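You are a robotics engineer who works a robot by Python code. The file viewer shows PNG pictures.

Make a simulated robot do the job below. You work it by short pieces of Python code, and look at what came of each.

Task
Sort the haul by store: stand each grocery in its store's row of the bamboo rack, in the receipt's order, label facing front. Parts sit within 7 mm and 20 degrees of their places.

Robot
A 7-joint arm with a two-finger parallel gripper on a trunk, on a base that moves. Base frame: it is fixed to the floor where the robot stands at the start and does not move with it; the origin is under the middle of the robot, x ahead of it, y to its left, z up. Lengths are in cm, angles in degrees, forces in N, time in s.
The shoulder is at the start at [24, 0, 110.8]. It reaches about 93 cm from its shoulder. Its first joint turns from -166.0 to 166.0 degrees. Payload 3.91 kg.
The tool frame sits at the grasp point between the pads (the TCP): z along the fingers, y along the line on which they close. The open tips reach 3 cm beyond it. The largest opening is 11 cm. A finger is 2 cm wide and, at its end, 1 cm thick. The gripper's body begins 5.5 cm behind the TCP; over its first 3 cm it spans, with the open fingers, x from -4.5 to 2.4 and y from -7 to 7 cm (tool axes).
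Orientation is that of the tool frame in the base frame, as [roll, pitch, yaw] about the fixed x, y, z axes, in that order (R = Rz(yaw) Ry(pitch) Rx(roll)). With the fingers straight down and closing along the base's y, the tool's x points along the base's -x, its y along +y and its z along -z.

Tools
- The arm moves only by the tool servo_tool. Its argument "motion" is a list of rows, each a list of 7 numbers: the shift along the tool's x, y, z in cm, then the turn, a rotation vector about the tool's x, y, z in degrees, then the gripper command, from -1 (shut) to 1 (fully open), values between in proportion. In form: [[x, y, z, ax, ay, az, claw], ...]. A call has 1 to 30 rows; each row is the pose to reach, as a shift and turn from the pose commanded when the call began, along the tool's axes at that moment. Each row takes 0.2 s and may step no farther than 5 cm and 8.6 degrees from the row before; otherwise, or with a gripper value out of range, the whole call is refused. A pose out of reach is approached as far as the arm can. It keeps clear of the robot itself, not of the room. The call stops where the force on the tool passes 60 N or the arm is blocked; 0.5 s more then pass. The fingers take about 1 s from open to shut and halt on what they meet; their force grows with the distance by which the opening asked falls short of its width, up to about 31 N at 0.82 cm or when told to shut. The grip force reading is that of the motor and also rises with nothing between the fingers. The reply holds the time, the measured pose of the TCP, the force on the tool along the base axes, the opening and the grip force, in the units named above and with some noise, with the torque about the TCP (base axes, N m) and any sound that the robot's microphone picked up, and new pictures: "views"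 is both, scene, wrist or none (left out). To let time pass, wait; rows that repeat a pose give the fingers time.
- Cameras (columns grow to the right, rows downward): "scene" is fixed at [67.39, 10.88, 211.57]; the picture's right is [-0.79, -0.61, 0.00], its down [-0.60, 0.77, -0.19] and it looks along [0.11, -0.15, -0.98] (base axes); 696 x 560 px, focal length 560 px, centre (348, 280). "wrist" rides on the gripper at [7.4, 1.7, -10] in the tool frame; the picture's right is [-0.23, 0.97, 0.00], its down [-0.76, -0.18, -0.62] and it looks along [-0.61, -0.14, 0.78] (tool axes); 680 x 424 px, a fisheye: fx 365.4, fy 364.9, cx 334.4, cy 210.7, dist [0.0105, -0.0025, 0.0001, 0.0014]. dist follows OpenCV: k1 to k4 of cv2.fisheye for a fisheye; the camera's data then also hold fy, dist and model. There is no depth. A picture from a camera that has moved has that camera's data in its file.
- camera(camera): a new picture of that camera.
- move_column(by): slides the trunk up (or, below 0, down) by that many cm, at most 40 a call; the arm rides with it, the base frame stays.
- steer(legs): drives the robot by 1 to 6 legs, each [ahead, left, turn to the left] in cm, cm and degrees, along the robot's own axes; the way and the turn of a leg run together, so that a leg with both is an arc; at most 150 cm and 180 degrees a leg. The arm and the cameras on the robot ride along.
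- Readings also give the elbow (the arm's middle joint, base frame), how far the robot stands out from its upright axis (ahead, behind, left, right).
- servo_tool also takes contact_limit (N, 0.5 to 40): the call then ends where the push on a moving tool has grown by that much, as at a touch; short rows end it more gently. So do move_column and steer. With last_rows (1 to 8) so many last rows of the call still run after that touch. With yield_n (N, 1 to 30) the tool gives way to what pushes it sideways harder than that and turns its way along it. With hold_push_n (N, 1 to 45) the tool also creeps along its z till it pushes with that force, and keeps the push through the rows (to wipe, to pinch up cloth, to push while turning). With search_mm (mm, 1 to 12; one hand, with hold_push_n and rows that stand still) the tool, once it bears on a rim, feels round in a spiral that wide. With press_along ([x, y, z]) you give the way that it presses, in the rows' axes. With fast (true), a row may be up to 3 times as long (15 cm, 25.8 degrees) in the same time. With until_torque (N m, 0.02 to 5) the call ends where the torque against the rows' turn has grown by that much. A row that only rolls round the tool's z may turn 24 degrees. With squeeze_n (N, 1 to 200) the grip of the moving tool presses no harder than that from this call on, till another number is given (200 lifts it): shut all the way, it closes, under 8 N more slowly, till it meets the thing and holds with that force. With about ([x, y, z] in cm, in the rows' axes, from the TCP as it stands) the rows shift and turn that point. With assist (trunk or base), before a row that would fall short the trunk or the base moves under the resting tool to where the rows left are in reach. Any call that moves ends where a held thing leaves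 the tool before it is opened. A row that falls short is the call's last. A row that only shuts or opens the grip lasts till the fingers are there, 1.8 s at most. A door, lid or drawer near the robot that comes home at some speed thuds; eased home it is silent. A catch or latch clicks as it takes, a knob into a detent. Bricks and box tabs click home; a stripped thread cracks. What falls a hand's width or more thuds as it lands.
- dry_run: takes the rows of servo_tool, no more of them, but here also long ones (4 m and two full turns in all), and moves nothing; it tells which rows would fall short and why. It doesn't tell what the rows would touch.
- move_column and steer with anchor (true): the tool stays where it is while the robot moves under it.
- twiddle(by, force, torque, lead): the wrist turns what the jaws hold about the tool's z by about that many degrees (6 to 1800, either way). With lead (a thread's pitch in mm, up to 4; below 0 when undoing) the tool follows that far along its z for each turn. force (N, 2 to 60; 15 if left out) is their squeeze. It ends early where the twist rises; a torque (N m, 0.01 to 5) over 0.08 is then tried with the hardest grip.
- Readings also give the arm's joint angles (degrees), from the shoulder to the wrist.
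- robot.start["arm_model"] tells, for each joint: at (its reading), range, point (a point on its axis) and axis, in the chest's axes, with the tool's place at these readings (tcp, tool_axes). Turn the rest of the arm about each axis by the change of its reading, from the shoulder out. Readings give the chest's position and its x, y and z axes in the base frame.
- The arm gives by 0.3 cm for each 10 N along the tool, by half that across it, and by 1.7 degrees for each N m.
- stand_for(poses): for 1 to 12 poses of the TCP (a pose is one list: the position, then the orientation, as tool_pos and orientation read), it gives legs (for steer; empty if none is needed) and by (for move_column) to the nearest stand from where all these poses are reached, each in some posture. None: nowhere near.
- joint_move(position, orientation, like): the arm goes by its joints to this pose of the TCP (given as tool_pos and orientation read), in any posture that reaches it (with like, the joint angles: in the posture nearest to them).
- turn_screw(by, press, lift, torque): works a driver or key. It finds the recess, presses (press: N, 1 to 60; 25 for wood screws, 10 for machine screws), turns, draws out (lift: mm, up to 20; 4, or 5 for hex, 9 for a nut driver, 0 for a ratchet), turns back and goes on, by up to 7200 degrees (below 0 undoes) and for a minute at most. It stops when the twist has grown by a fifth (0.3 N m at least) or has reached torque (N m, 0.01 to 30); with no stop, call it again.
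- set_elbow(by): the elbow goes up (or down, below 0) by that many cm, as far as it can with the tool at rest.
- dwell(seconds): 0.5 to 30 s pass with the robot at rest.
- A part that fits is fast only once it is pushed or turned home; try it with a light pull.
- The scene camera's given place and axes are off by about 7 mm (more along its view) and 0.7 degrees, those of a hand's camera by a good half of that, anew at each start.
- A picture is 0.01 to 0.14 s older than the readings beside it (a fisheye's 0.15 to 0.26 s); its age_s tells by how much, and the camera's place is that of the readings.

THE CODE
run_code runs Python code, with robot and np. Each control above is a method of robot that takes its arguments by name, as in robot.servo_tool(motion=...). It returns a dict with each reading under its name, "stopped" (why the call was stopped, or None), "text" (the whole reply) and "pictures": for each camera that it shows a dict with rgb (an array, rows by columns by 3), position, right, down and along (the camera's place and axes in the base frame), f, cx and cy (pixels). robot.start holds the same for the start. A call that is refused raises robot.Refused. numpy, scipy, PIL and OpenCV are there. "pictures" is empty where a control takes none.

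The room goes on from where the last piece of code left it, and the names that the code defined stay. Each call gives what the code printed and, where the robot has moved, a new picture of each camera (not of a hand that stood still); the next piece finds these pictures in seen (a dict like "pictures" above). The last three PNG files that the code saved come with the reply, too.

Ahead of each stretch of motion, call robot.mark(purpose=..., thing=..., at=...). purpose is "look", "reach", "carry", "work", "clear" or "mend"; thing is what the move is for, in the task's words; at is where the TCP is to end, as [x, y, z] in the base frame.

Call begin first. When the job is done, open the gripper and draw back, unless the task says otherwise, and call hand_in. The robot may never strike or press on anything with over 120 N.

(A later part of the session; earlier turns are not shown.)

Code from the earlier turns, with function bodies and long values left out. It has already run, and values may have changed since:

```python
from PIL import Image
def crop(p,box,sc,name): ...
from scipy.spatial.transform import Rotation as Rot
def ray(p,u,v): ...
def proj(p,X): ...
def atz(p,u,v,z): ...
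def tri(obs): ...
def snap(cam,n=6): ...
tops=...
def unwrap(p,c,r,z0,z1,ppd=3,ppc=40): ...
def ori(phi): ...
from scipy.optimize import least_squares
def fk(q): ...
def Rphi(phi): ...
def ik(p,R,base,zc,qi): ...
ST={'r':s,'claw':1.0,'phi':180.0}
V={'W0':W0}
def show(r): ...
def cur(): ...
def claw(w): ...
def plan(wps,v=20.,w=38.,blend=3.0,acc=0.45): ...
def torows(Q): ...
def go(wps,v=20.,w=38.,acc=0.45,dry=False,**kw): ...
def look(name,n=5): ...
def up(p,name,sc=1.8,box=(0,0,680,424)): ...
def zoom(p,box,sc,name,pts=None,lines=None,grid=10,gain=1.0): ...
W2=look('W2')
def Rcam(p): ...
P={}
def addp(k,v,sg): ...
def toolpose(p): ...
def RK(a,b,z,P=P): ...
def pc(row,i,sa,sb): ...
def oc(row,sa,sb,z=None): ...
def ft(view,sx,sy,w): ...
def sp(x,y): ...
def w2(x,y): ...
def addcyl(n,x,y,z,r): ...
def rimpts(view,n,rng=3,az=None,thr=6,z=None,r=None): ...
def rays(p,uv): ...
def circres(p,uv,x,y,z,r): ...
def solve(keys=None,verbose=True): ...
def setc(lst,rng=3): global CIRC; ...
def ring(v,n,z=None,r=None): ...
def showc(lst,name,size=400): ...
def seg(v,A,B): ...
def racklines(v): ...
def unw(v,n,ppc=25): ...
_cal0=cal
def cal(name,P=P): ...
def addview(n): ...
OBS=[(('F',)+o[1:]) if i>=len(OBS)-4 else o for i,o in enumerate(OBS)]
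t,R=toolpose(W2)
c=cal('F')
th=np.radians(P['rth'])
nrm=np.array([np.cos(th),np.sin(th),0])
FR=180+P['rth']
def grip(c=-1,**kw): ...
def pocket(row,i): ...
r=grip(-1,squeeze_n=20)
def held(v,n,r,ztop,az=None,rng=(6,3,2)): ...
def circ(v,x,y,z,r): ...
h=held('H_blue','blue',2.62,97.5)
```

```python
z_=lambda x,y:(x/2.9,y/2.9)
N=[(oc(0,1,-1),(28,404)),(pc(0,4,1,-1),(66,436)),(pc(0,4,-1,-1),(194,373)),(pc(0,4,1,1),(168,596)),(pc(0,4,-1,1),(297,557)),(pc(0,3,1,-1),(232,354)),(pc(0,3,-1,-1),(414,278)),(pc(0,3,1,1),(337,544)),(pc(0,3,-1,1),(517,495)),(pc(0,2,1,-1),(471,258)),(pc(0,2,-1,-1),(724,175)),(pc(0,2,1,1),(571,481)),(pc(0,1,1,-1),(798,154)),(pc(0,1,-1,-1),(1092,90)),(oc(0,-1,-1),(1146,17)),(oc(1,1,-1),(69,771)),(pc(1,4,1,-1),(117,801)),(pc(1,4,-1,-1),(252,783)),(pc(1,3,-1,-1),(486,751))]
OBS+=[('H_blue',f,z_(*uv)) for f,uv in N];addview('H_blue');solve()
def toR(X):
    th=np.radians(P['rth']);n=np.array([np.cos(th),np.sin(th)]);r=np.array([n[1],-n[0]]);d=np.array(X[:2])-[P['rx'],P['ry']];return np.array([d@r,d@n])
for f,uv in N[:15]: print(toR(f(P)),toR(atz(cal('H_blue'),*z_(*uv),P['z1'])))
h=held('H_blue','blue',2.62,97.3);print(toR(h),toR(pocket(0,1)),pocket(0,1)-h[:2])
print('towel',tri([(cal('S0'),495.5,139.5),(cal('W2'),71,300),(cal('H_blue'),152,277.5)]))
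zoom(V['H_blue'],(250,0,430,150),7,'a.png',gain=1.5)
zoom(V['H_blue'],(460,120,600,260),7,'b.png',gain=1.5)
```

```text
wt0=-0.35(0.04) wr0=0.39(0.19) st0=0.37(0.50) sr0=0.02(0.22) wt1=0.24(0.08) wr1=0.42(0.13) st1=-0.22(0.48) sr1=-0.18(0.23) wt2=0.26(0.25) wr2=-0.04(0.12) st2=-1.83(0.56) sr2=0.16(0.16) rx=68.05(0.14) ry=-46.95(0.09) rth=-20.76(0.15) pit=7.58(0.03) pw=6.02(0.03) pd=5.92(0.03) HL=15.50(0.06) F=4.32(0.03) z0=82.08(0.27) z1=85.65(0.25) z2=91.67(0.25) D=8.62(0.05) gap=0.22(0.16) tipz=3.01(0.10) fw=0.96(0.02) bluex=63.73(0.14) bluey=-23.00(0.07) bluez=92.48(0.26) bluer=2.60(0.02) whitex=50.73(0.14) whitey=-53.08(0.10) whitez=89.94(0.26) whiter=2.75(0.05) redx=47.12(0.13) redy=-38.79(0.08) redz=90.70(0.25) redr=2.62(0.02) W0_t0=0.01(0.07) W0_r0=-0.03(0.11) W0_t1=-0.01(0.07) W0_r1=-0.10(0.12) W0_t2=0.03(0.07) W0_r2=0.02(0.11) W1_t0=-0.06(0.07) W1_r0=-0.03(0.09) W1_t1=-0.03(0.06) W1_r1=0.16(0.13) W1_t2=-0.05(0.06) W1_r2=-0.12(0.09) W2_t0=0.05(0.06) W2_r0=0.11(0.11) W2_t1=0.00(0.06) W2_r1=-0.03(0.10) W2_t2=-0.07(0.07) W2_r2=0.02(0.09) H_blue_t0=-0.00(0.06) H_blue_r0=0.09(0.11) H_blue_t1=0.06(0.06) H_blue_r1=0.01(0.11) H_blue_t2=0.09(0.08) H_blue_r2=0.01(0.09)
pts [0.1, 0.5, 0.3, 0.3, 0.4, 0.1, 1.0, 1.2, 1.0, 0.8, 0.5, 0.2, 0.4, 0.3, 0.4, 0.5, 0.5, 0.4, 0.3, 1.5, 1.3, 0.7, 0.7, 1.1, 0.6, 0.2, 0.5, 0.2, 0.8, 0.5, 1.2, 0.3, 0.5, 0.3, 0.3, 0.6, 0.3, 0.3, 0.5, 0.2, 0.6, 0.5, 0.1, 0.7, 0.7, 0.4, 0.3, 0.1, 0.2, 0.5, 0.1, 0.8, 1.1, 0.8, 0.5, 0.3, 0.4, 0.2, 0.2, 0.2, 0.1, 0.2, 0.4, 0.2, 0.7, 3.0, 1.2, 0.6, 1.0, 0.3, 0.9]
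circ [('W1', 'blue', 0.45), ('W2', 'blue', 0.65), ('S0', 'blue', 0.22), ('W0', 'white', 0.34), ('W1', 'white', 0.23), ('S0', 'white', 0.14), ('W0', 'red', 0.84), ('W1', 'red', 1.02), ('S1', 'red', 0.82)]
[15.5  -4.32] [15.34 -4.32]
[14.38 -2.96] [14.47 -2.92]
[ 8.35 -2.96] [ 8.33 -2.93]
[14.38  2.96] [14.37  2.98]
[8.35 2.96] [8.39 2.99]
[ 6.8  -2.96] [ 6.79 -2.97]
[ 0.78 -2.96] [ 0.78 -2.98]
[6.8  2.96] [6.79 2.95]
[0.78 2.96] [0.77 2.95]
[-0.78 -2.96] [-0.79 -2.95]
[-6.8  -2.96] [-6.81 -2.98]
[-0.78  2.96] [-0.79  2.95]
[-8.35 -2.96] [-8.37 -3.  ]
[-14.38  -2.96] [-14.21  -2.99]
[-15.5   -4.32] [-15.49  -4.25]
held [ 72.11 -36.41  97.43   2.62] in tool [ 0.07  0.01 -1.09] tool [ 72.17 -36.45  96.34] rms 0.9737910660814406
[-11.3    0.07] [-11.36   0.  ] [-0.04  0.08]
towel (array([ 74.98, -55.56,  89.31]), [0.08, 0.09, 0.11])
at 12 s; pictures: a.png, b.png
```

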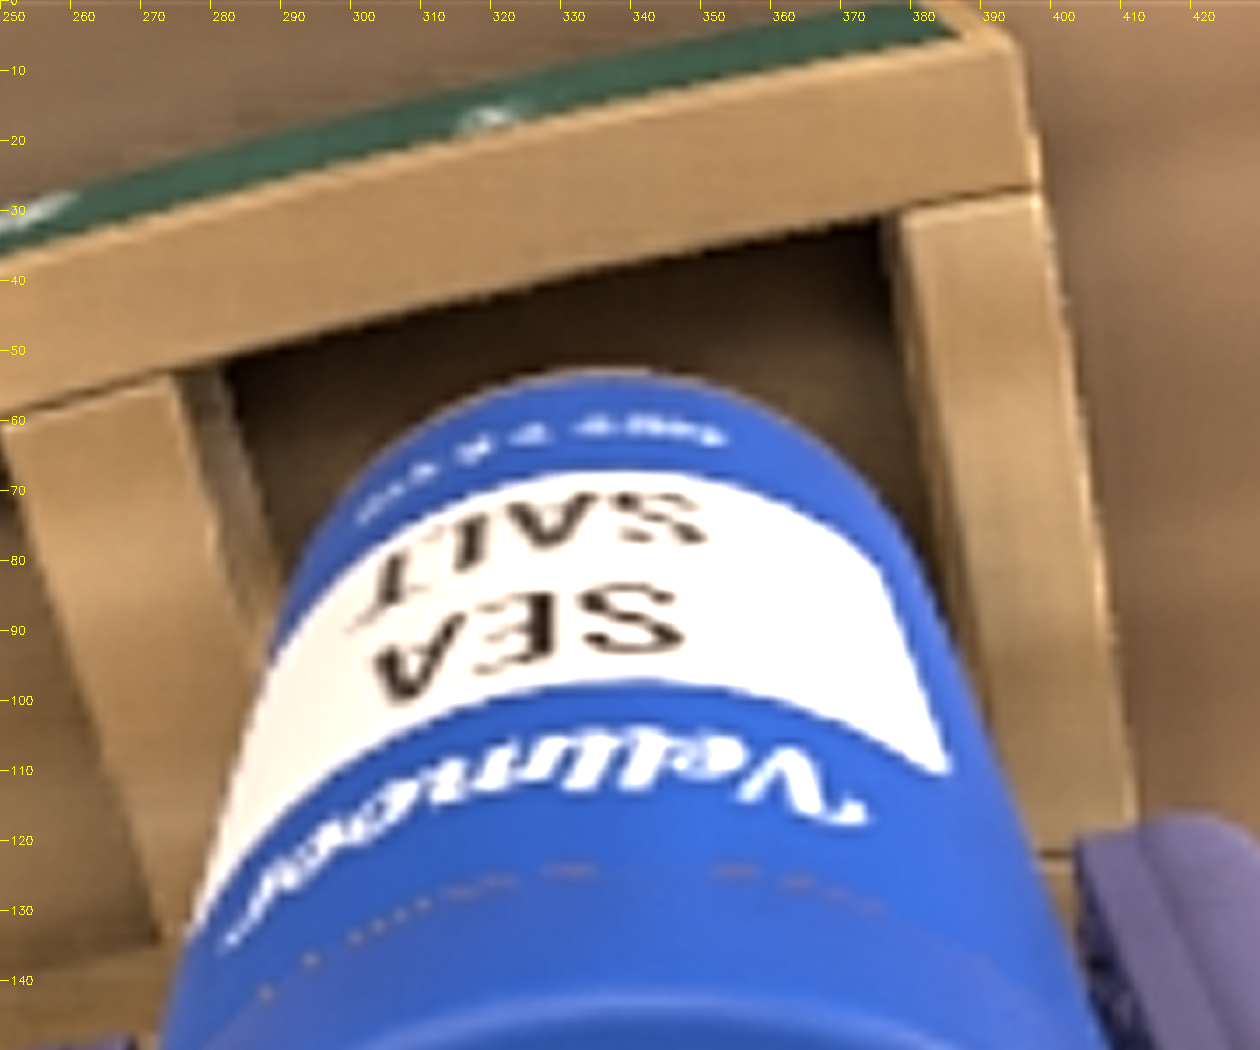

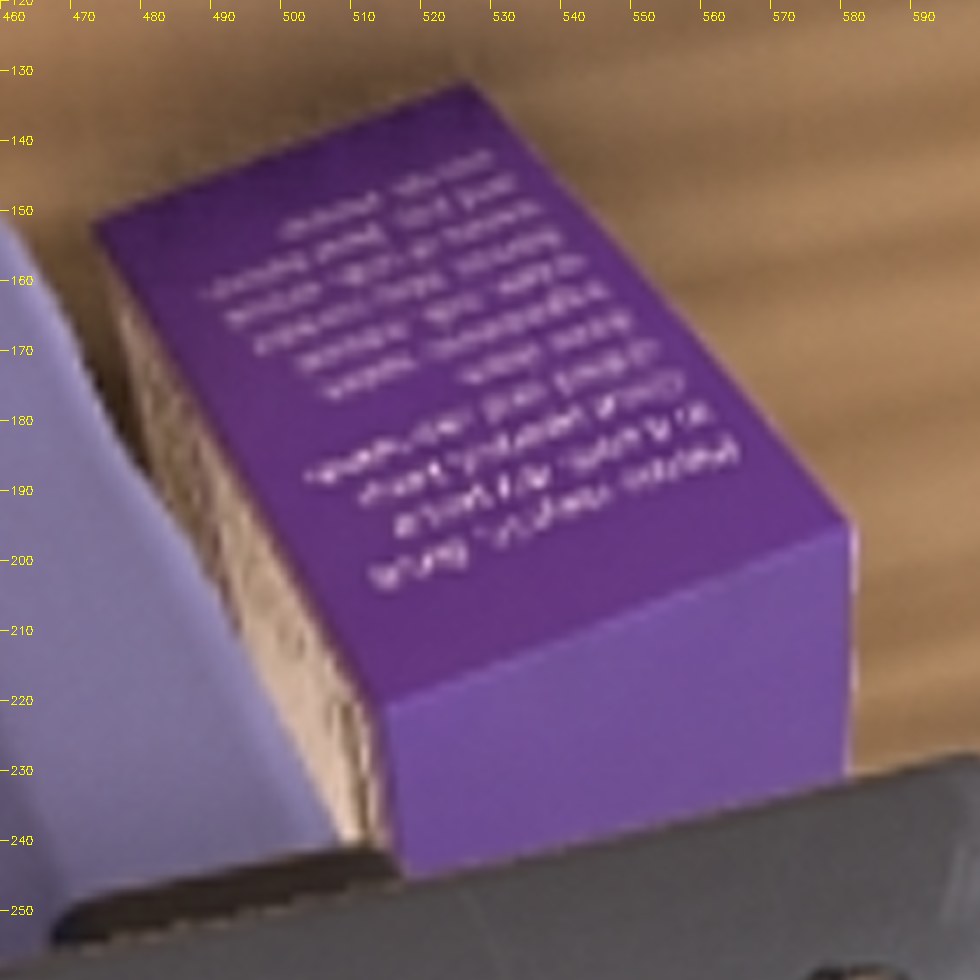

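```python
def lower(dx,dy,z,lim=4,phi=None):
    p,_=cur();phi=ST['phi'] if phi is None else phi
    return go([(p[0]+dx,p[1]+dy,p[2]-0.6,phi,-1),(p[0]+dx,p[1]+dy,z,phi,-1)],v=2.5,acc=0.2,contact_limit=lim)
robot.mark(purpose='carry',thing='sea salt',at=[72.05,-36.3,93.0])
r=lower(-0.04,0.08,92.4)
addp('purplex',86.2,5);addp('purpley',-28.2,5);addp('purplez',91,5);addp('purplea',83,10);addp('purplew',5.2,1);addp('purpled',5.2,1)
def bc(n,sf,ss,top=True):
    def f(P):
        a=np.radians(P[n+'a']);u=np.array([np.cos(a),np.sin(a)]);w=np.array([-u[1],u[0]])
        return np.r_[np.array([P[n+'x'],P[n+'y']])+sf*u*P[n+'d']/2+ss*w*P[n+'w']/2,P[n+'z'] if top else P['z0']]
    return f
b_=lambda x,y:(360+x/4.5-.5,50+y/4.5-.5)
OBS+=[('H_blue',bc('purple',1,1),(581.5,194.7)),('H_blue',bc('purple',-1,1),(514.5,221)),('H_blue',bc('purple',1,1,0),(526.7,131.3)),('H_blue',bc('purple',-1,1,0),(472.5,152)),('S0',bc('purple',1,1),b_(130,734)),('S0',bc('purple',-1,1),b_(201,664)),('S0',bc('purple',-1,-1),b_(126,591)),('S0',bc('purple',1,-1),b_(56,660))]
solve([k for k in P if k.startswith('purple')])
```

```text
{'t': 14.7, 'stopped': "stopped in row 10: the force on the tool changed by as much as was asked; the commanded pose now lies on the row's line, as far along as the tool got", 'tool_pos': [72.06, -36.34, 93.09], 'orientation': [179.7, 0.2, 159.1], 'contact_force': [-0.5, 0.2, -1.7], 'grip_width': 5.26, 'grip_force': 18.9, 'joint angles': [-42.0, 93.6, 89.2, 96.9, 86.6, 90.4, 129.0], 'elbow': [57.24, -3.46, 113.53]}
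["joints allow a turn about the tool's z of: [40.0, -310.0]", "stopped in row 10: the force on the tool changed by as much as was asked; the commanded pose now lies on the row's line, as far along as the tool got"]
purplex=86.18(0.07) purpley=-28.57(0.04) purplez=90.64(0.06) purplea=82.88(0.64) purplew=5.66(0.13) purpled=4.87(0.05)
pts [0.1, 0.5, 0.3, 0.3, 0.4, 0.1, 1.0, 1.2, 1.0, 0.8, 0.5, 0.2, 0.4, 0.3, 0.4, 0.5, 0.5, 0.4, 0.3, 1.5, 1.3, 0.7, 0.7, 1.1, 0.6, 0.2, 0.5, 0.2, 0.8, 0.5, 1.2, 0.3, 0.5, 0.3, 0.3, 0.6, 0.3, 0.3, 0.5, 0.2, 0.6, 0.5, 0.1, 0.7, 0.7, 0.4, 0.3, 0.1, 0.2, 0.5, 0.1, 0.8, 1.1, 0.8, 0.5, 0.3, 0.4, 0.2, 0.2, 0.2, 0.1, 0.2, 0.4, 0.2, 0.7, 3.0, 1.2, 0.6, 1.0, 0.3, 0.9, 0.8, 0.4, 0.5, 0.8, 2.3, 1.2, 0.1, 1.4]
circ [('W1', 'blue', 0.45), ('W2', 'blue', 0.65), ('S0', 'blue', 0.22), ('W0', 'white', 0.34), ('W1', 'white', 0.23), ('S0', 'white', 0.14), ('W0', 'red', 0.84), ('W1', 'red', 1.02), ('S1', 'red', 0.82)]
at 15 s; pictures: scene, wrist
```

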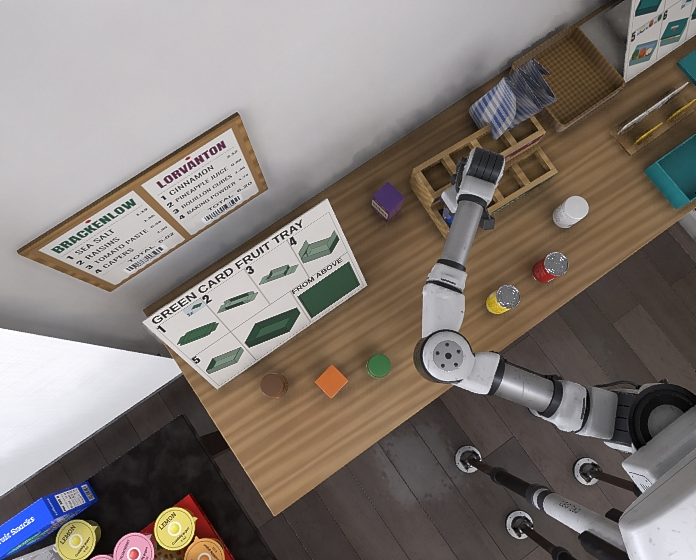

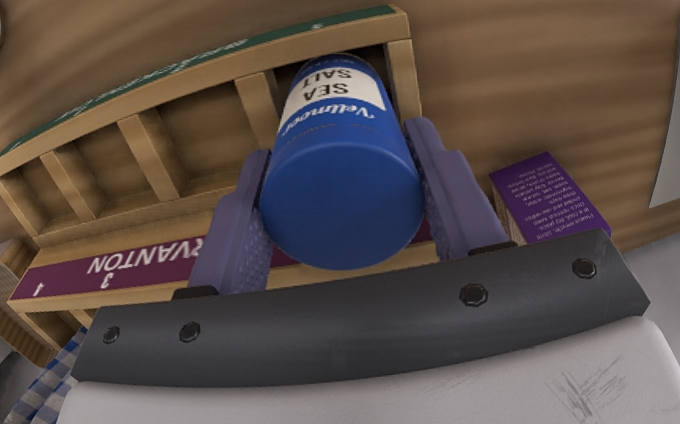

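```python
def release(w,thing,zup):
    p,_=cur();robot.mark(purpose='clear',thing=thing,at=[float(p[0]),float(p[1]),zup])
    return grip(claw(w))
release(6.4,'sea salt',99)
p,_=cur()
robot.mark(purpose='reach',thing='raisins',at=[86.15,-28.57,90.3])
wp=[(p[0],p[1],99,FR,claw(6.4)),(p[0]+2,p[1]+1,101,FR+15,claw(7.5)),(85.5,-29,100,255,claw(8.5)),(86.15,-28.57,97,263,claw(8.5))]
go(wp,dry=True);go(wp,w=40)
p=look('A_purple')
def boxl(v,n): 
    c=[bc(n,*x)(P) for x in[(-1,-1),(1,-1),(1,1),(-1,1),(-1,-1)]];return [seg(v,c[k],c[k+1]) for k in range(4)]
zoom(p,(240,0,440,200),5,'a.png',lines=boxl('A_purple','purple'))
```

```text
{'t': 15.5, 'stopped': None, 'tool_pos': [72.03, -36.39, 93.08], 'orientation': [179.7, 0.2, 159.1], 'contact_force': [-0.5, -0.4, -0.5], 'grip_width': 6.46, 'grip_force': 0.1, 'joint angles': [-42.0, 93.6, 89.2, 97.0, 86.6, 90.4, 128.9], 'elbow': [57.72, -3.19, 113.03]}
['mean force: [-0.12, -0.11, -0.61]', "joints allow a turn about the tool's z of: [40.0, -310.0]"]
18 every row is in reach
{'t': 19.3, 'stopped': None, 'tool_pos': [86.26, -28.4, 96.98], 'orientation': [179.6, 0.0, -96.9], 'contact_force': [0.1, 0.1, 0.7], 'grip_width': 8.44, 'grip_force': 0.1, 'joint angles': [-37.5, 98.5, 92.5, 64.5, 81.0, 91.7, 52.9], 'elbow': [57.91, -6.09, 116.0]}
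["joints allow a turn about the tool's z of: [120.0, -230.0]"]
at 19 s; pictures: scene, wrist, a.png
```

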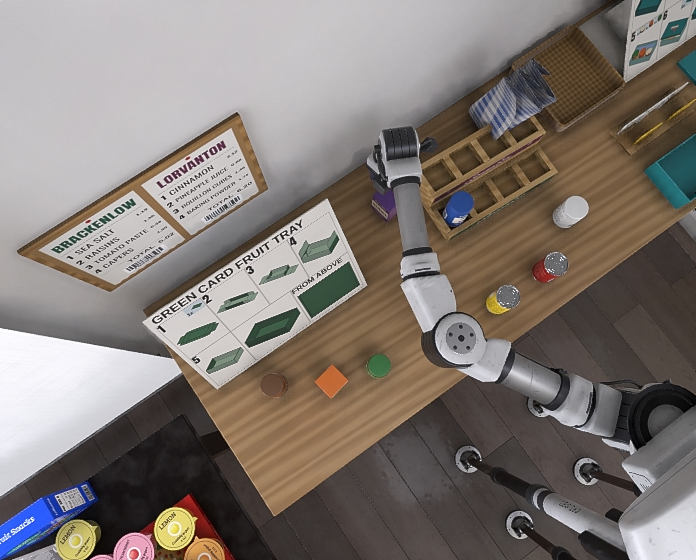

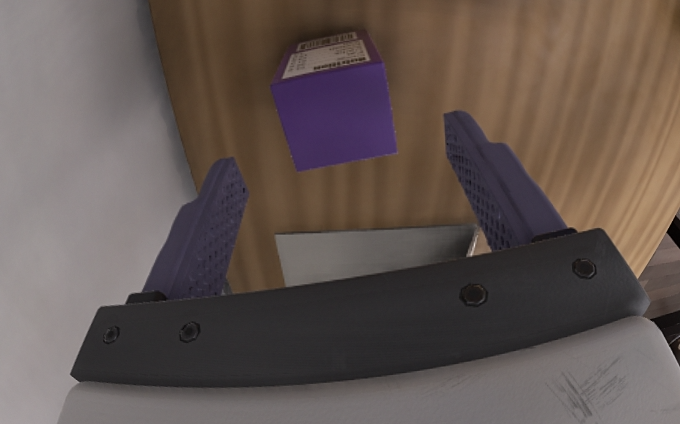

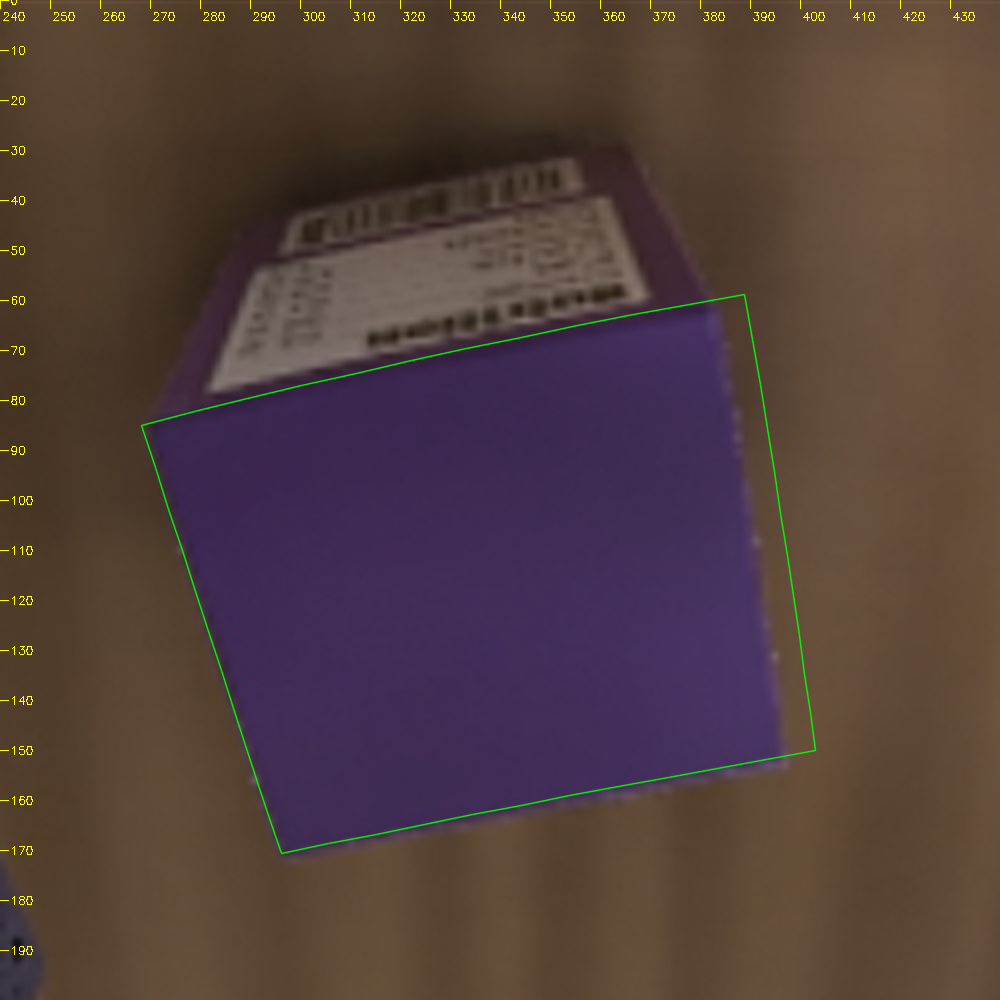

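```python
v='A_purple';addview(v)
OBS+=[(v,bc('purple',-1,-1),(270,85.5)),(v,bc('purple',-1,1),(383.5,62)),(v,bc('purple',1,1),(397.5,153)),(v,bc('purple',1,-1),(296.5,172)),(v,bc('purple',-1,1,0),(364.5,28.5))]
solve()
print(toolpose(V[v])[0],cur()[0],toR(atz(cal('S0'),468,110,82.1)),toR([74.98,-55.56]))
```

```text
wt0=-0.41(0.04) wr0=0.26(0.16) st0=0.52(0.52) sr0=0.04(0.21) wt1=0.21(0.08) wr1=0.60(0.13) st1=-0.22(0.48) sr1=-0.25(0.24) wt2=0.22(0.16) wr2=0.06(0.11) st2=-1.75(0.48) sr2=0.18(0.15) rx=68.11(0.09) ry=-46.95(0.07) rth=-20.80(0.14) pit=7.58(0.03) pw=6.02(0.03) pd=5.94(0.03) HL=15.52(0.05) F=4.32(0.03) z0=81.94(0.18) z1=85.62(0.17) z2=91.67(0.18) D=8.60(0.04) gap=0.24(0.10) tipz=3.01(0.10) fw=0.97(0.02) bluex=63.75(0.09) bluey=-22.98(0.05) bluez=92.48(0.19) bluer=2.61(0.02) whitex=50.78(0.12) whitey=-53.06(0.09) whitez=89.89(0.19) whiter=2.76(0.05) redx=47.14(0.10) redy=-38.77(0.07) redz=90.71(0.17) redr=2.62(0.02) W0_t0=0.01(0.07) W0_r0=-0.05(0.11) W0_t1=-0.03(0.07) W0_r1=-0.04(0.10) W0_t2=0.00(0.07) W0_r2=-0.01(0.11) W1_t0=-0.06(0.07) W1_r0=-0.07(0.10) W1_t1=-0.04(0.06) W1_r1=0.22(0.13) W1_t2=-0.05(0.07) W1_r2=-0.10(0.09) W2_t0=0.06(0.06) W2_r0=0.09(0.10) W2_t1=0.02(0.05) W2_r1=-0.02(0.10) W2_t2=-0.05(0.06) W2_r2=0.03(0.09) H_blue_t0=0.01(0.05) H_blue_r0=0.14(0.12) H_blue_t1=0.07(0.07) H_blue_r1=-0.05(0.10) H_blue_t2=0.14(0.08) H_blue_r2=-0.00(0.09) purplex=86.29(0.08) purpley=-28.47(0.07) purplez=90.61(0.16) purplea=82.41(0.28) purplew=5.36(0.05) purpled=4.94(0.04) A_purple_t0=-0.01(0.06) A_purple_r0=0.05(0.12) A_purple_t1=-0.01(0.07) A_purple_r1=0.05(0.12) A_purple_t2=-0.00(0.07) A_purple_r2=0.00(0.12)
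pts [0.3, 0.7, 0.3, 0.2, 0.4, 0.1, 1.0, 1.1, 1.1, 1.0, 0.6, 0.5, 0.7, 0.4, 0.3, 0.5, 0.4, 0.4, 0.2, 1.5, 1.4, 0.7, 0.9, 1.1, 0.6, 0.3, 0.5, 0.2, 0.7, 0.6, 1.0, 0.3, 0.4, 0.4, 0.5, 0.4, 0.4, 0.1, 0.6, 0.1, 0.7, 0.5, 0.2, 0.8, 0.8, 0.5, 0.3, 0.1, 0.3, 0.6, 0.2, 0.9, 1.5, 0.7, 0.6, 0.3, 0.5, 0.1, 0.2, 0.1, 0.1, 0.2, 0.4, 0.0, 0.8, 2.3, 0.7, 0.4, 0.9, 0.3, 1.1, 0.5, 0.4, 0.3, 0.4, 1.2, 0.2, 0.6, 0.8, 0.4, 0.5, 0.2, 0.3, 1.1]
circ [('W1', 'blue', 0.45), ('W2', 'blue', 0.66), ('S0', 'blue', 0.19), ('W0', 'white', 0.32), ('W1', 'white', 0.21), ('S0', 'white', 0.13), ('W0', 'red', 0.83), ('W1', 'red', 1.02), ('S1', 'red', 0.86)]
[ 86.28 -28.47  96.99] [ 86.26 -28.4   96.98] [ 7.68 21.53] [5.61 9.48]
at 19 s; pictures: none, as the robot has not moved
```

```python
FR=180+P['rth']
def cur():
    r=ST['r'];p=np.array(r['tool_pos']);R=Rot.from_euler('xyz',r['orientation'],degrees=True).as_matrix()
    t,R2=toolpose(robot.camera(camera='wrist')['pictures']['wrist'])
    return (p+t)/2,Rot.from_matrix([R,R2]).mean().as_matrix()
x0,y0=P['purplex'],P['purpley']
robot.mark(purpose='reach',thing='raisins',at=[x0,y0,90.3])
go([(x0,y0,90.3,262.4,claw(7.3))],v=12)
r=grip(-1,squeeze_n=15)
if 4.9<r['grip_width']<5.7:
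    x,y=pocket(0,2)
    robot.mark(purpose='carry',thing='raisins',at=[x,y,92])
    wp=[(x0,y0,101,263,-1),(x0-2,y0-3,105,278,-1),(x+0.8,y-0.3,105,FR+172,-1),(x,y,102,FR+180,-1),(x,y,95.3,FR+180,-1)]
    go(wp,dry=True);go(wp,v=18)
    p=look('H_purple'); zoom(p,(100,0,680,330),2.2,'a.png',lines=racklines('H_purple'),gain=1.3,grid=20)
```

```text
{'t': 21.2, 'stopped': None, 'tool_pos': [86.19, -28.63, 90.26], 'orientation': [-179.6, 0.0, -97.9], 'contact_force': [0.4, 0.2, 0.5], 'grip_width': 7.26, 'grip_force': 0.0, 'joint angles': [-38.1, 93.7, 95.7, 66.5, 84.5, 86.0, 52.9], 'elbow': [58.31, -5.52, 113.06]}
["joints allow a turn about the tool's z of: [120.0, -220.0]"]
{'t': 22.4, 'stopped': None, 'tool_pos': [86.19, -28.64, 90.27], 'orientation': [-179.7, 0.0, -97.9], 'contact_force': [0.5, 0.2, -0.3], 'grip_width': 5.37, 'grip_force': 15.7, 'joint angles': [-38.0, 93.7, 95.7, 66.4, 84.5, 86.1, 52.9], 'elbow': [58.31, -5.52, 113.06]}
['mean force: [-0.01, 0.26, -0.05]', "joints allow a turn about the tool's z of: [120.0, -220.0]"]
17 every row is in reach
{'t': 26.5, 'stopped': None, 'tool_pos': [69.5, -43.52, 95.26], 'orientation': [180.0, -0.1, -20.8], 'contact_force': [0.2, -0.6, -1.6], 'grip_width': 5.37, 'grip_force': 15.8, 'joint angles': [-32.3, 105.2, 97.1, 94.0, 75.2, 82.0, -55.9], 'elbow': [57.99, -9.15, 119.92]}
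["joints allow a turn about the tool's z of: [230.0, -120.0]"]
at 26 s; pictures: scene, wrist, a.png
```

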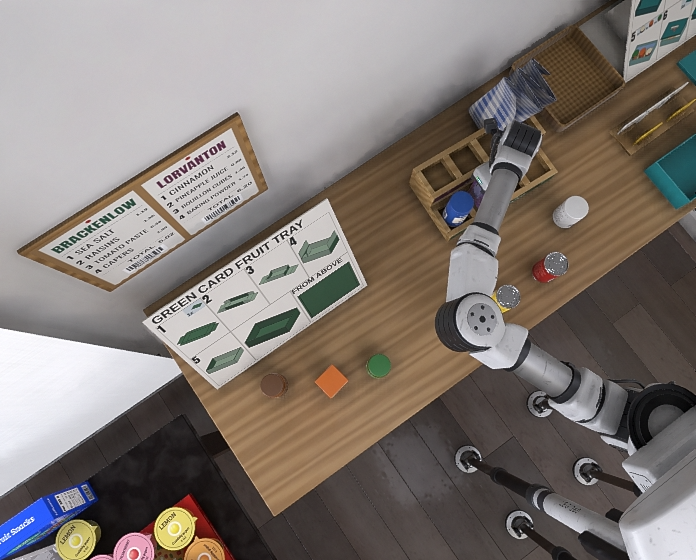

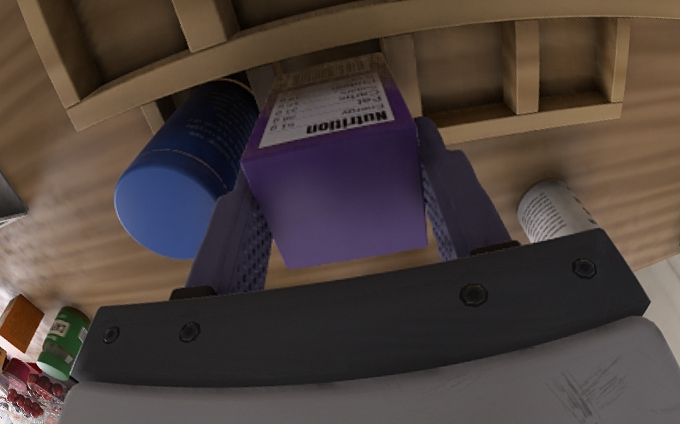

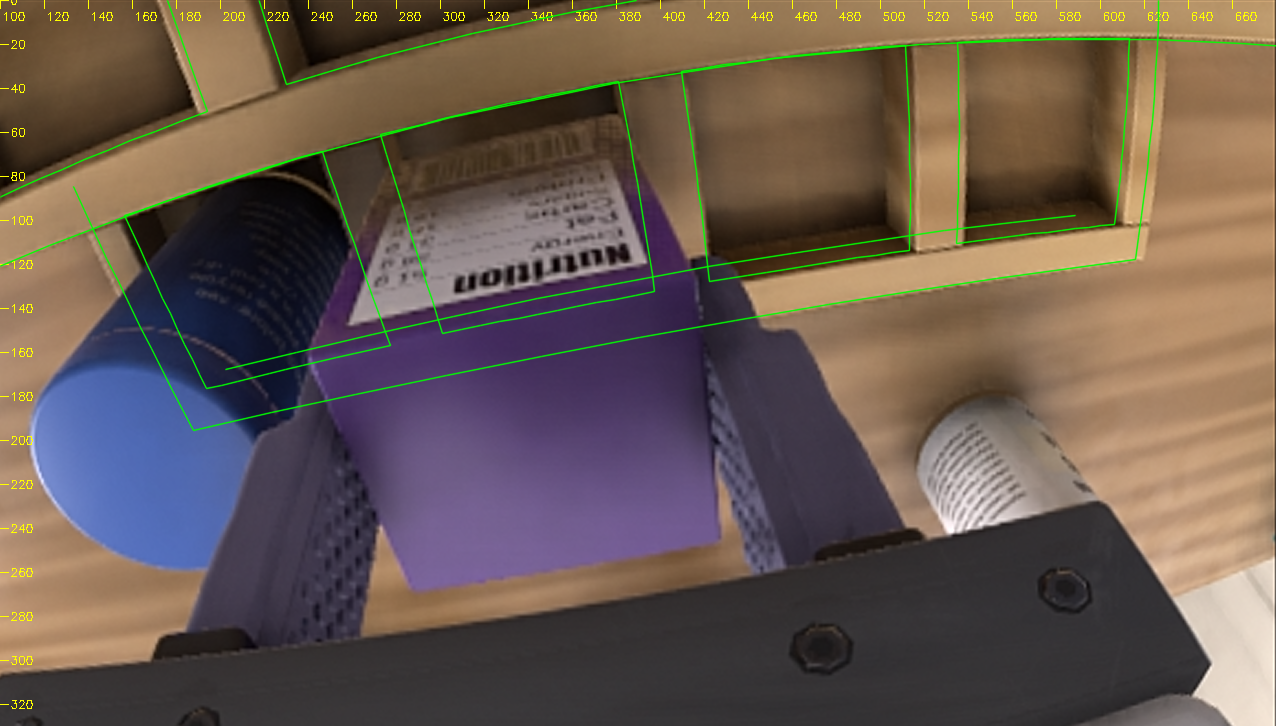

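```python
v='H_purple';addview(v);z_=lambda x,y:(100+x/2.2,y/2.2)
OBS+=[(v,f,z_(*uv)) for f,uv in [(pc(0,3,1,-1),(915,251)),(pc(0,4,-1,-1),(964,243)),(pc(0,4,1,-1),(1123,224)),(oc(0,1,-1),(1145,259)),(pc(1,2,-1,-1),(287,86)),(pc(1,1,1,-1),(199,116))]]
solve(verbose=False)
t,R=toolpose(V[v]);zt=t[2]+0.33
C=np.array([atz(cal(v),*uv,zt) for uv in[(240,162),(415.5,126),(427,245),(288,269)]]);print([toR(c) for c in C],toR(C.mean(0)),toR(t),toR(pocket(0,2)),pocket(0,2)-C.mean(0)[:2])
print([toR(atz(cal(v),*z_(*uv),zt-8.65)) for uv in[(617,113),(392,163)]])
print({k:round(P[k],2) for k in('rx','ry','rth','z0','z1','z2','pit','D')})
zoom(V[v],(0,280,110,390),9,'a.png',gain=1.3)
```

```text
[array([-6.54,  2.44]), array([-1.17,  2.42]), array([-1.2 , -2.44]), array([-6.54, -2.47])] [-3.86 -0.01] [-3.82  0.06] [-3.79  0.  ] [-0.01 -0.07]
[array([-1.15,  2.53]), array([-6.43,  2.53])]
{'rx': 68.15, 'ry': -46.97, 'rth': -20.72, 'z0': 82.07, 'z1': 85.74, 'z2': 91.81, 'pit': 7.58, 'D': 8.57}
at 26 s; pictures: a.png
```

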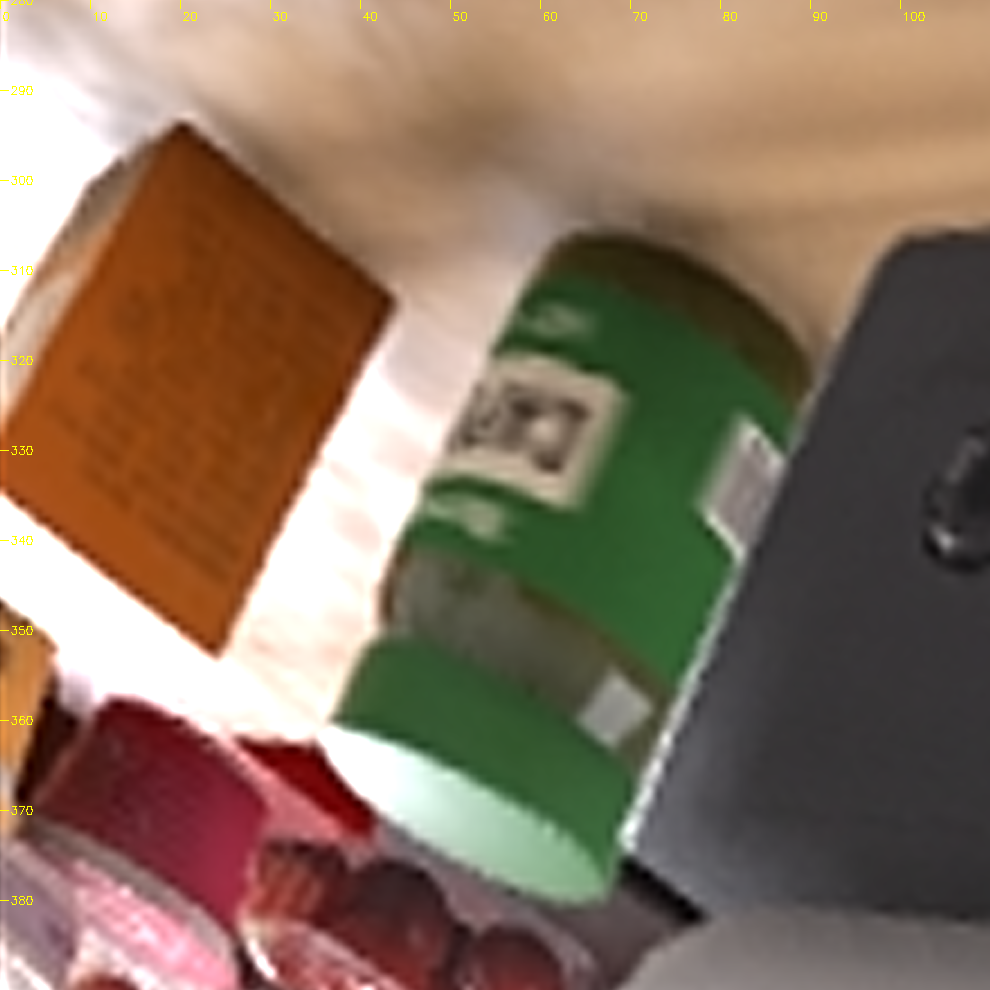

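```python
r=lower(0,-0.03,91.3)
addcyl('yellow',51.5,-26,91.5,2.65)
print(tri([(cal('S1'),507,295.5),(cal('W1'),355,16)]))
print('green',tri([(cal('S0'),tops['green'][0]-.5,tops['green'][1]-.5),(cal('H_purple'),52,370.5)]))
Image.fromarray(np.vstack([unw(v,'red') for v in('W0','W1','S1')]+[unw(v,'white') for v in('W0','H_purple')])).save('c.png')
```

```text
{'t': 29.0, 'stopped': "stopped in row 10: the force on the tool changed by as much as was asked; the commanded pose now lies on the row's line, as far along as the tool got", 'tool_pos': [69.54, -43.59, 91.95], 'orientation': [180.0, -0.1, -20.9], 'contact_force': [-1.3, 0.8, -0.6], 'grip_width': 5.37, 'grip_force': 15.4, 'joint angles': [-31.8, 102.8, 99.8, 94.4, 77.8, 79.4, -56.5], 'elbow': [58.36, -9.62, 118.19]}
["joints allow a turn about the tool's z of: [230.0, -120.0]", "stopped in row 10: the force on the tool changed by as much as was asked; the commanded pose now lies on the row's line, as far along as the tool got"]
(array([ 51.78, -25.91,  91.62]), [0.03, 0.03])
green (array([64.88,  3.35, 91.01]), [0.03, 0.03])
at 29 s; pictures: scene, wrist, c.png
```

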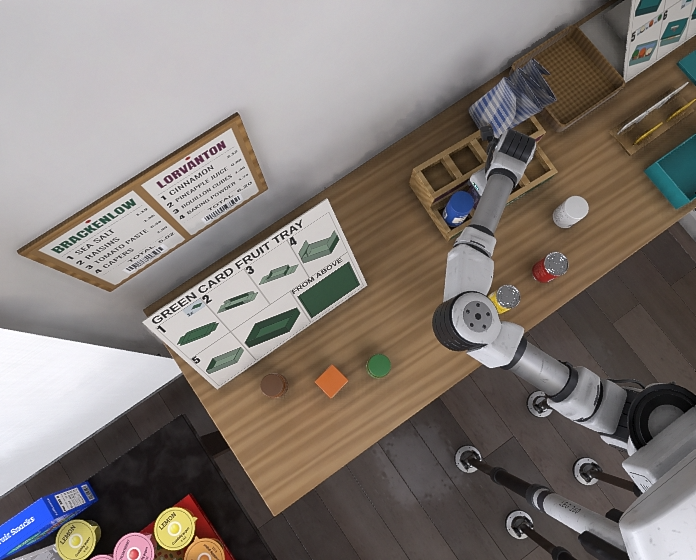

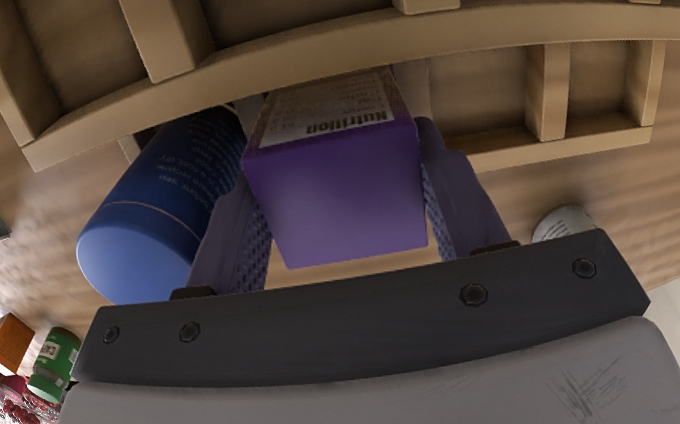

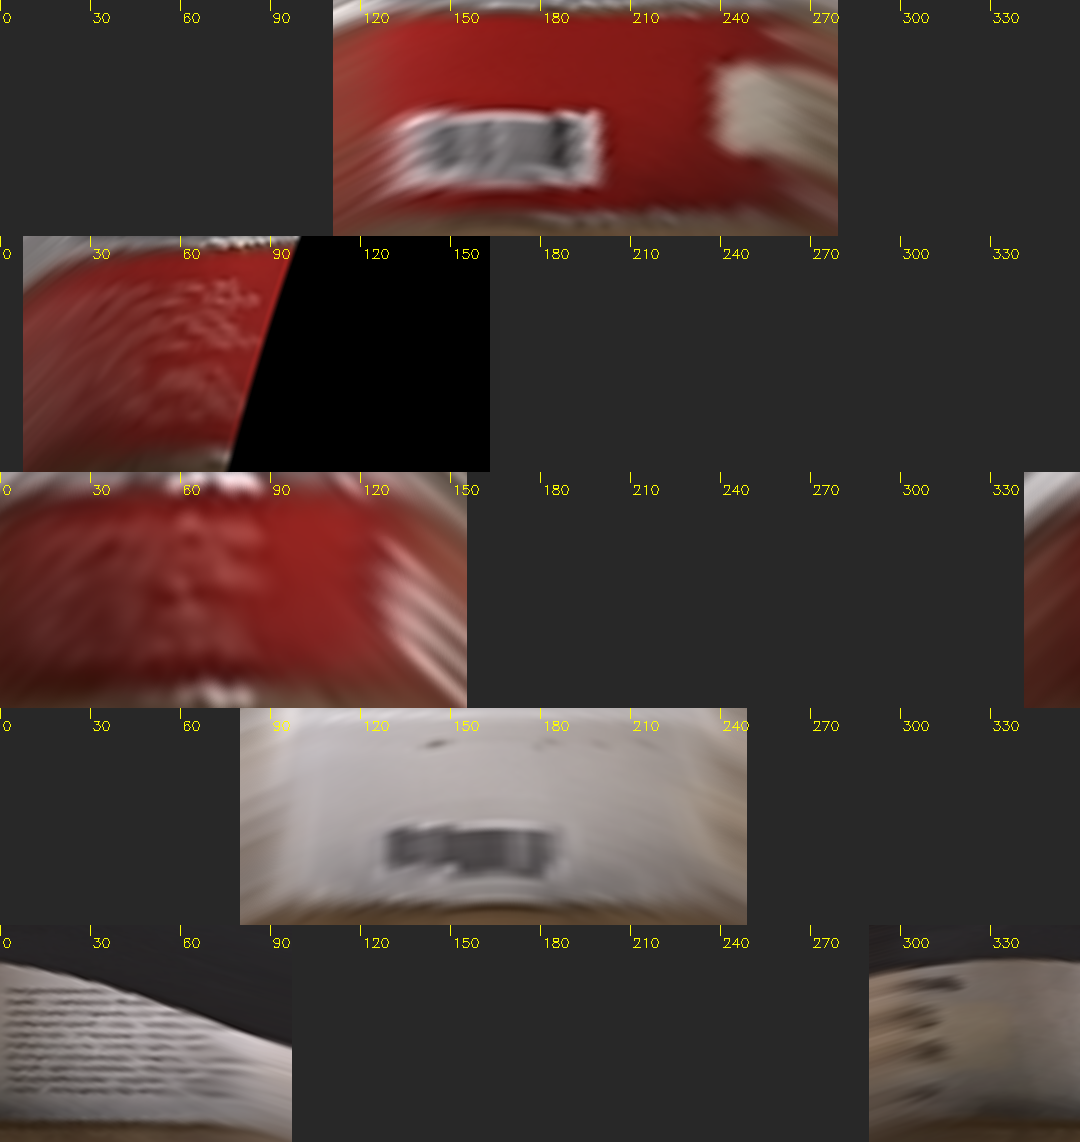

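```python
release(6.0,'raisins',99.5)
p,_=cur();ph=ST['phi']
x0,y0=P['redx'],P['redy']
robot.mark(purpose='reach',thing='tomato paste',at=[x0,y0,90.3])
wp=[(p[0],p[1],100,ph,claw(6.0)),(p[0]-3,p[1]+0.6,101.5,ph-6,claw(6.5)),(x0+1,y0-0.2,100,296,claw(8.5)),(x0,y0,96.5,294,claw(8.5))]
go(wp,dry=True);go(wp)
p=look('A_red')
addview('A_red')
for g in(5,3,2):
    setc([('A_red','red','top',None)],g);solve([k for k in P if k.startswith(('red','A_red'))],verbose=False)
print({k:round(P[k],2) for k in P if k.startswith('red')})
showc([('A_red','red')],'a.png');Image.fromarray(unw('A_red','red')).save('b.png')
```

```text
{'t': 29.7, 'stopped': None, 'tool_pos': [69.49, -43.36, 91.85], 'orientation': [180.0, -0.1, -20.9], 'contact_force': [0.3, -0.6, 0.0], 'grip_width': 5.97, 'grip_force': 0.1, 'joint angles': [-31.9, 102.8, 99.8, 94.5, 77.9, 79.4, -56.5], 'elbow': [58.6, -9.42, 118.14]}
['mean force: [-0.2, -0.29, -0.63]', "joints allow a turn about the tool's z of: [230.0, -120.0]"]
11 every row is in reach
{'t': 32.3, 'stopped': None, 'tool_pos': [47.17, -39.03, 96.49], 'orientation': [-179.9, -0.3, -65.7], 'contact_force': [0.1, 0.1, -0.4], 'grip_width': 8.4, 'grip_force': 0.0, 'joint angles': [-41.4, 106.1, 85.2, 135.0, 75.4, 81.9, -44.5], 'elbow': [56.12, -4.41, 121.05]}
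["joints allow a turn about the tool's z of: [220.0, -130.0]"]
{'redx': 47.18, 'redy': -38.8, 'redz': 90.74, 'redr': 2.62}
at 32 s; pictures: scene, wrist, a.png, b.png
```

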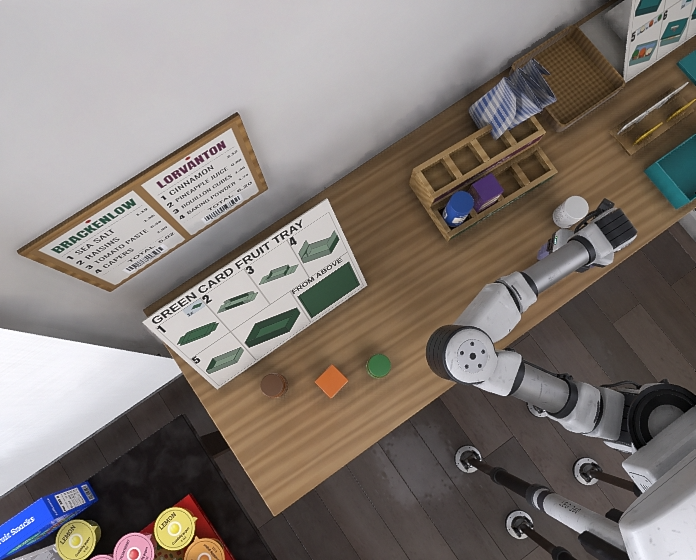

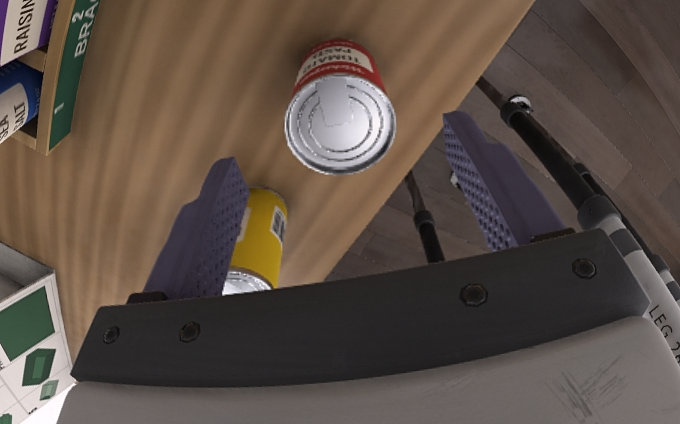

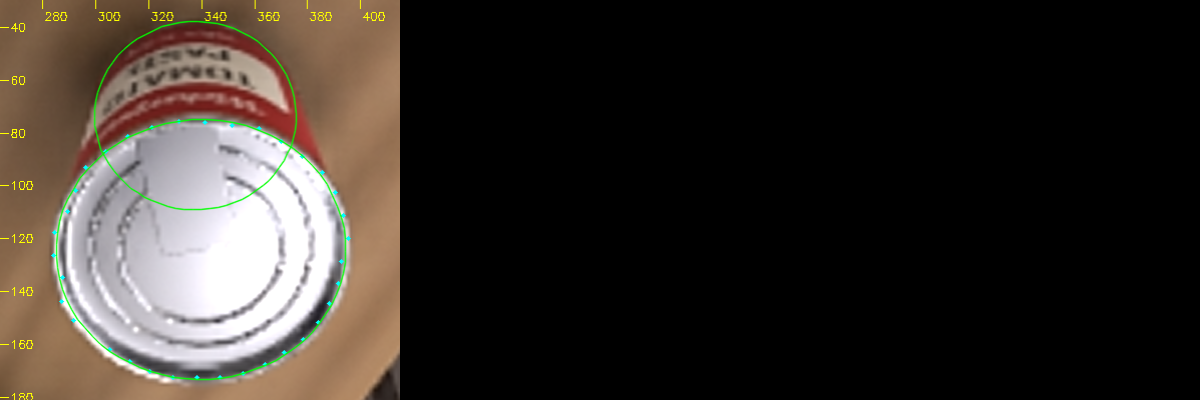

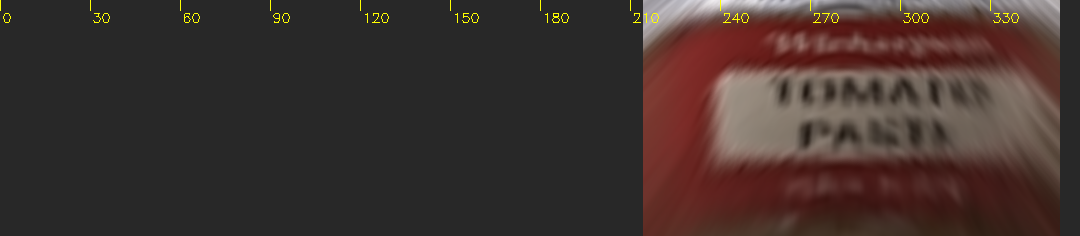

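```python
FR=180+P['rth'];x0,y0=P['redx'],P['redy']
robot.mark(purpose='reach',thing='tomato paste',at=[x0,y0,90.1])
go([(x0,y0,90.1,293,claw(7.3))],v=12)
r=grip(-1,squeeze_n=20)
if 4.9<r['grip_width']<5.7:
    ZG=cur()[0][2]
    x,y=pocket(0,3)
    robot.mark(purpose='carry',thing='tomato paste',at=[x,y,ZG+1.65])
    wp=[(x0,y0,95,290,-1),(x0+3,y0-1.5,99,268,-1),(x-0.6,y+0.3,99,FR+10,-1),(x,y,97,FR,-1),(x,y,ZG+4.8,FR,-1)]
    go(wp,w=40,dry=True);go(wp,v=18,w=40)
    p=look('H_red');h=held('H_red','red',2.66,cur()[0][2]+0.65);print(toR(h),toR(pocket(0,3)),pocket(0,3)-h[:2])
    zoom(p,(0,0,680,424),1.9,'a.png',lines=racklines('H_red')+[circ('H_red',*h),circ('H_red',h[0],h[1],h[2]-8.7,2.66)],gain=1.2,grid=20)
```

```text
{'t': 33.8, 'stopped': None, 'tool_pos': [47.4, -38.68, 90.03], 'orientation': [179.5, 0.1, -66.9], 'contact_force': [0.2, -0.3, -0.1], 'grip_width': 7.29, 'grip_force': 0.0, 'joint angles': [-40.0, 102.1, 95.5, 135.9, 85.0, 77.2, -44.9], 'elbow': [57.35, -4.66, 118.43]}
["joints allow a turn about the tool's z of: [210.0, -130.0]"]
{'t': 35.3, 'stopped': None, 'tool_pos': [47.37, -38.7, 90.03], 'orientation': [179.9, 0.2, -67.0], 'contact_force': [0.1, 0.3, 0.4], 'grip_width': 5.19, 'grip_force': 18.7, 'joint angles': [-39.8, 102.2, 95.6, 136.0, 85.1, 77.3, -45.1], 'elbow': [57.2, -5.06, 118.11]}
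['mean force: [-0.35, -0.03, 0.01]', "joints allow a turn about the tool's z of: [210.0, -130.0]"]
21 every row is in reach
{'t': 39.9, 'stopped': None, 'tool_pos': [66.64, -50.62, 95.02], 'orientation': [-179.7, -0.1, 159.0], 'contact_force': [-0.1, 0.0, -1.2], 'grip_width': 5.19, 'grip_force': 18.1, 'joint angles': [-22.8, 93.7, 87.2, 89.7, 86.1, 92.5, 116.9], 'elbow': [59.56, -14.86, 113.19]}
["joints allow a turn about the tool's z of: [50.0, -290.0]"]
held [ 66.78 -50.71  95.73   2.66] in tool [ 0.   -0.02 -0.75] tool [ 66.79 -50.69  94.98] rms 0.9868990100017654
[3.98 0.05] [ 3.79 -0.  ] [0.02 0.19]
at 40 s; pictures: scene, wrist, a.png
```

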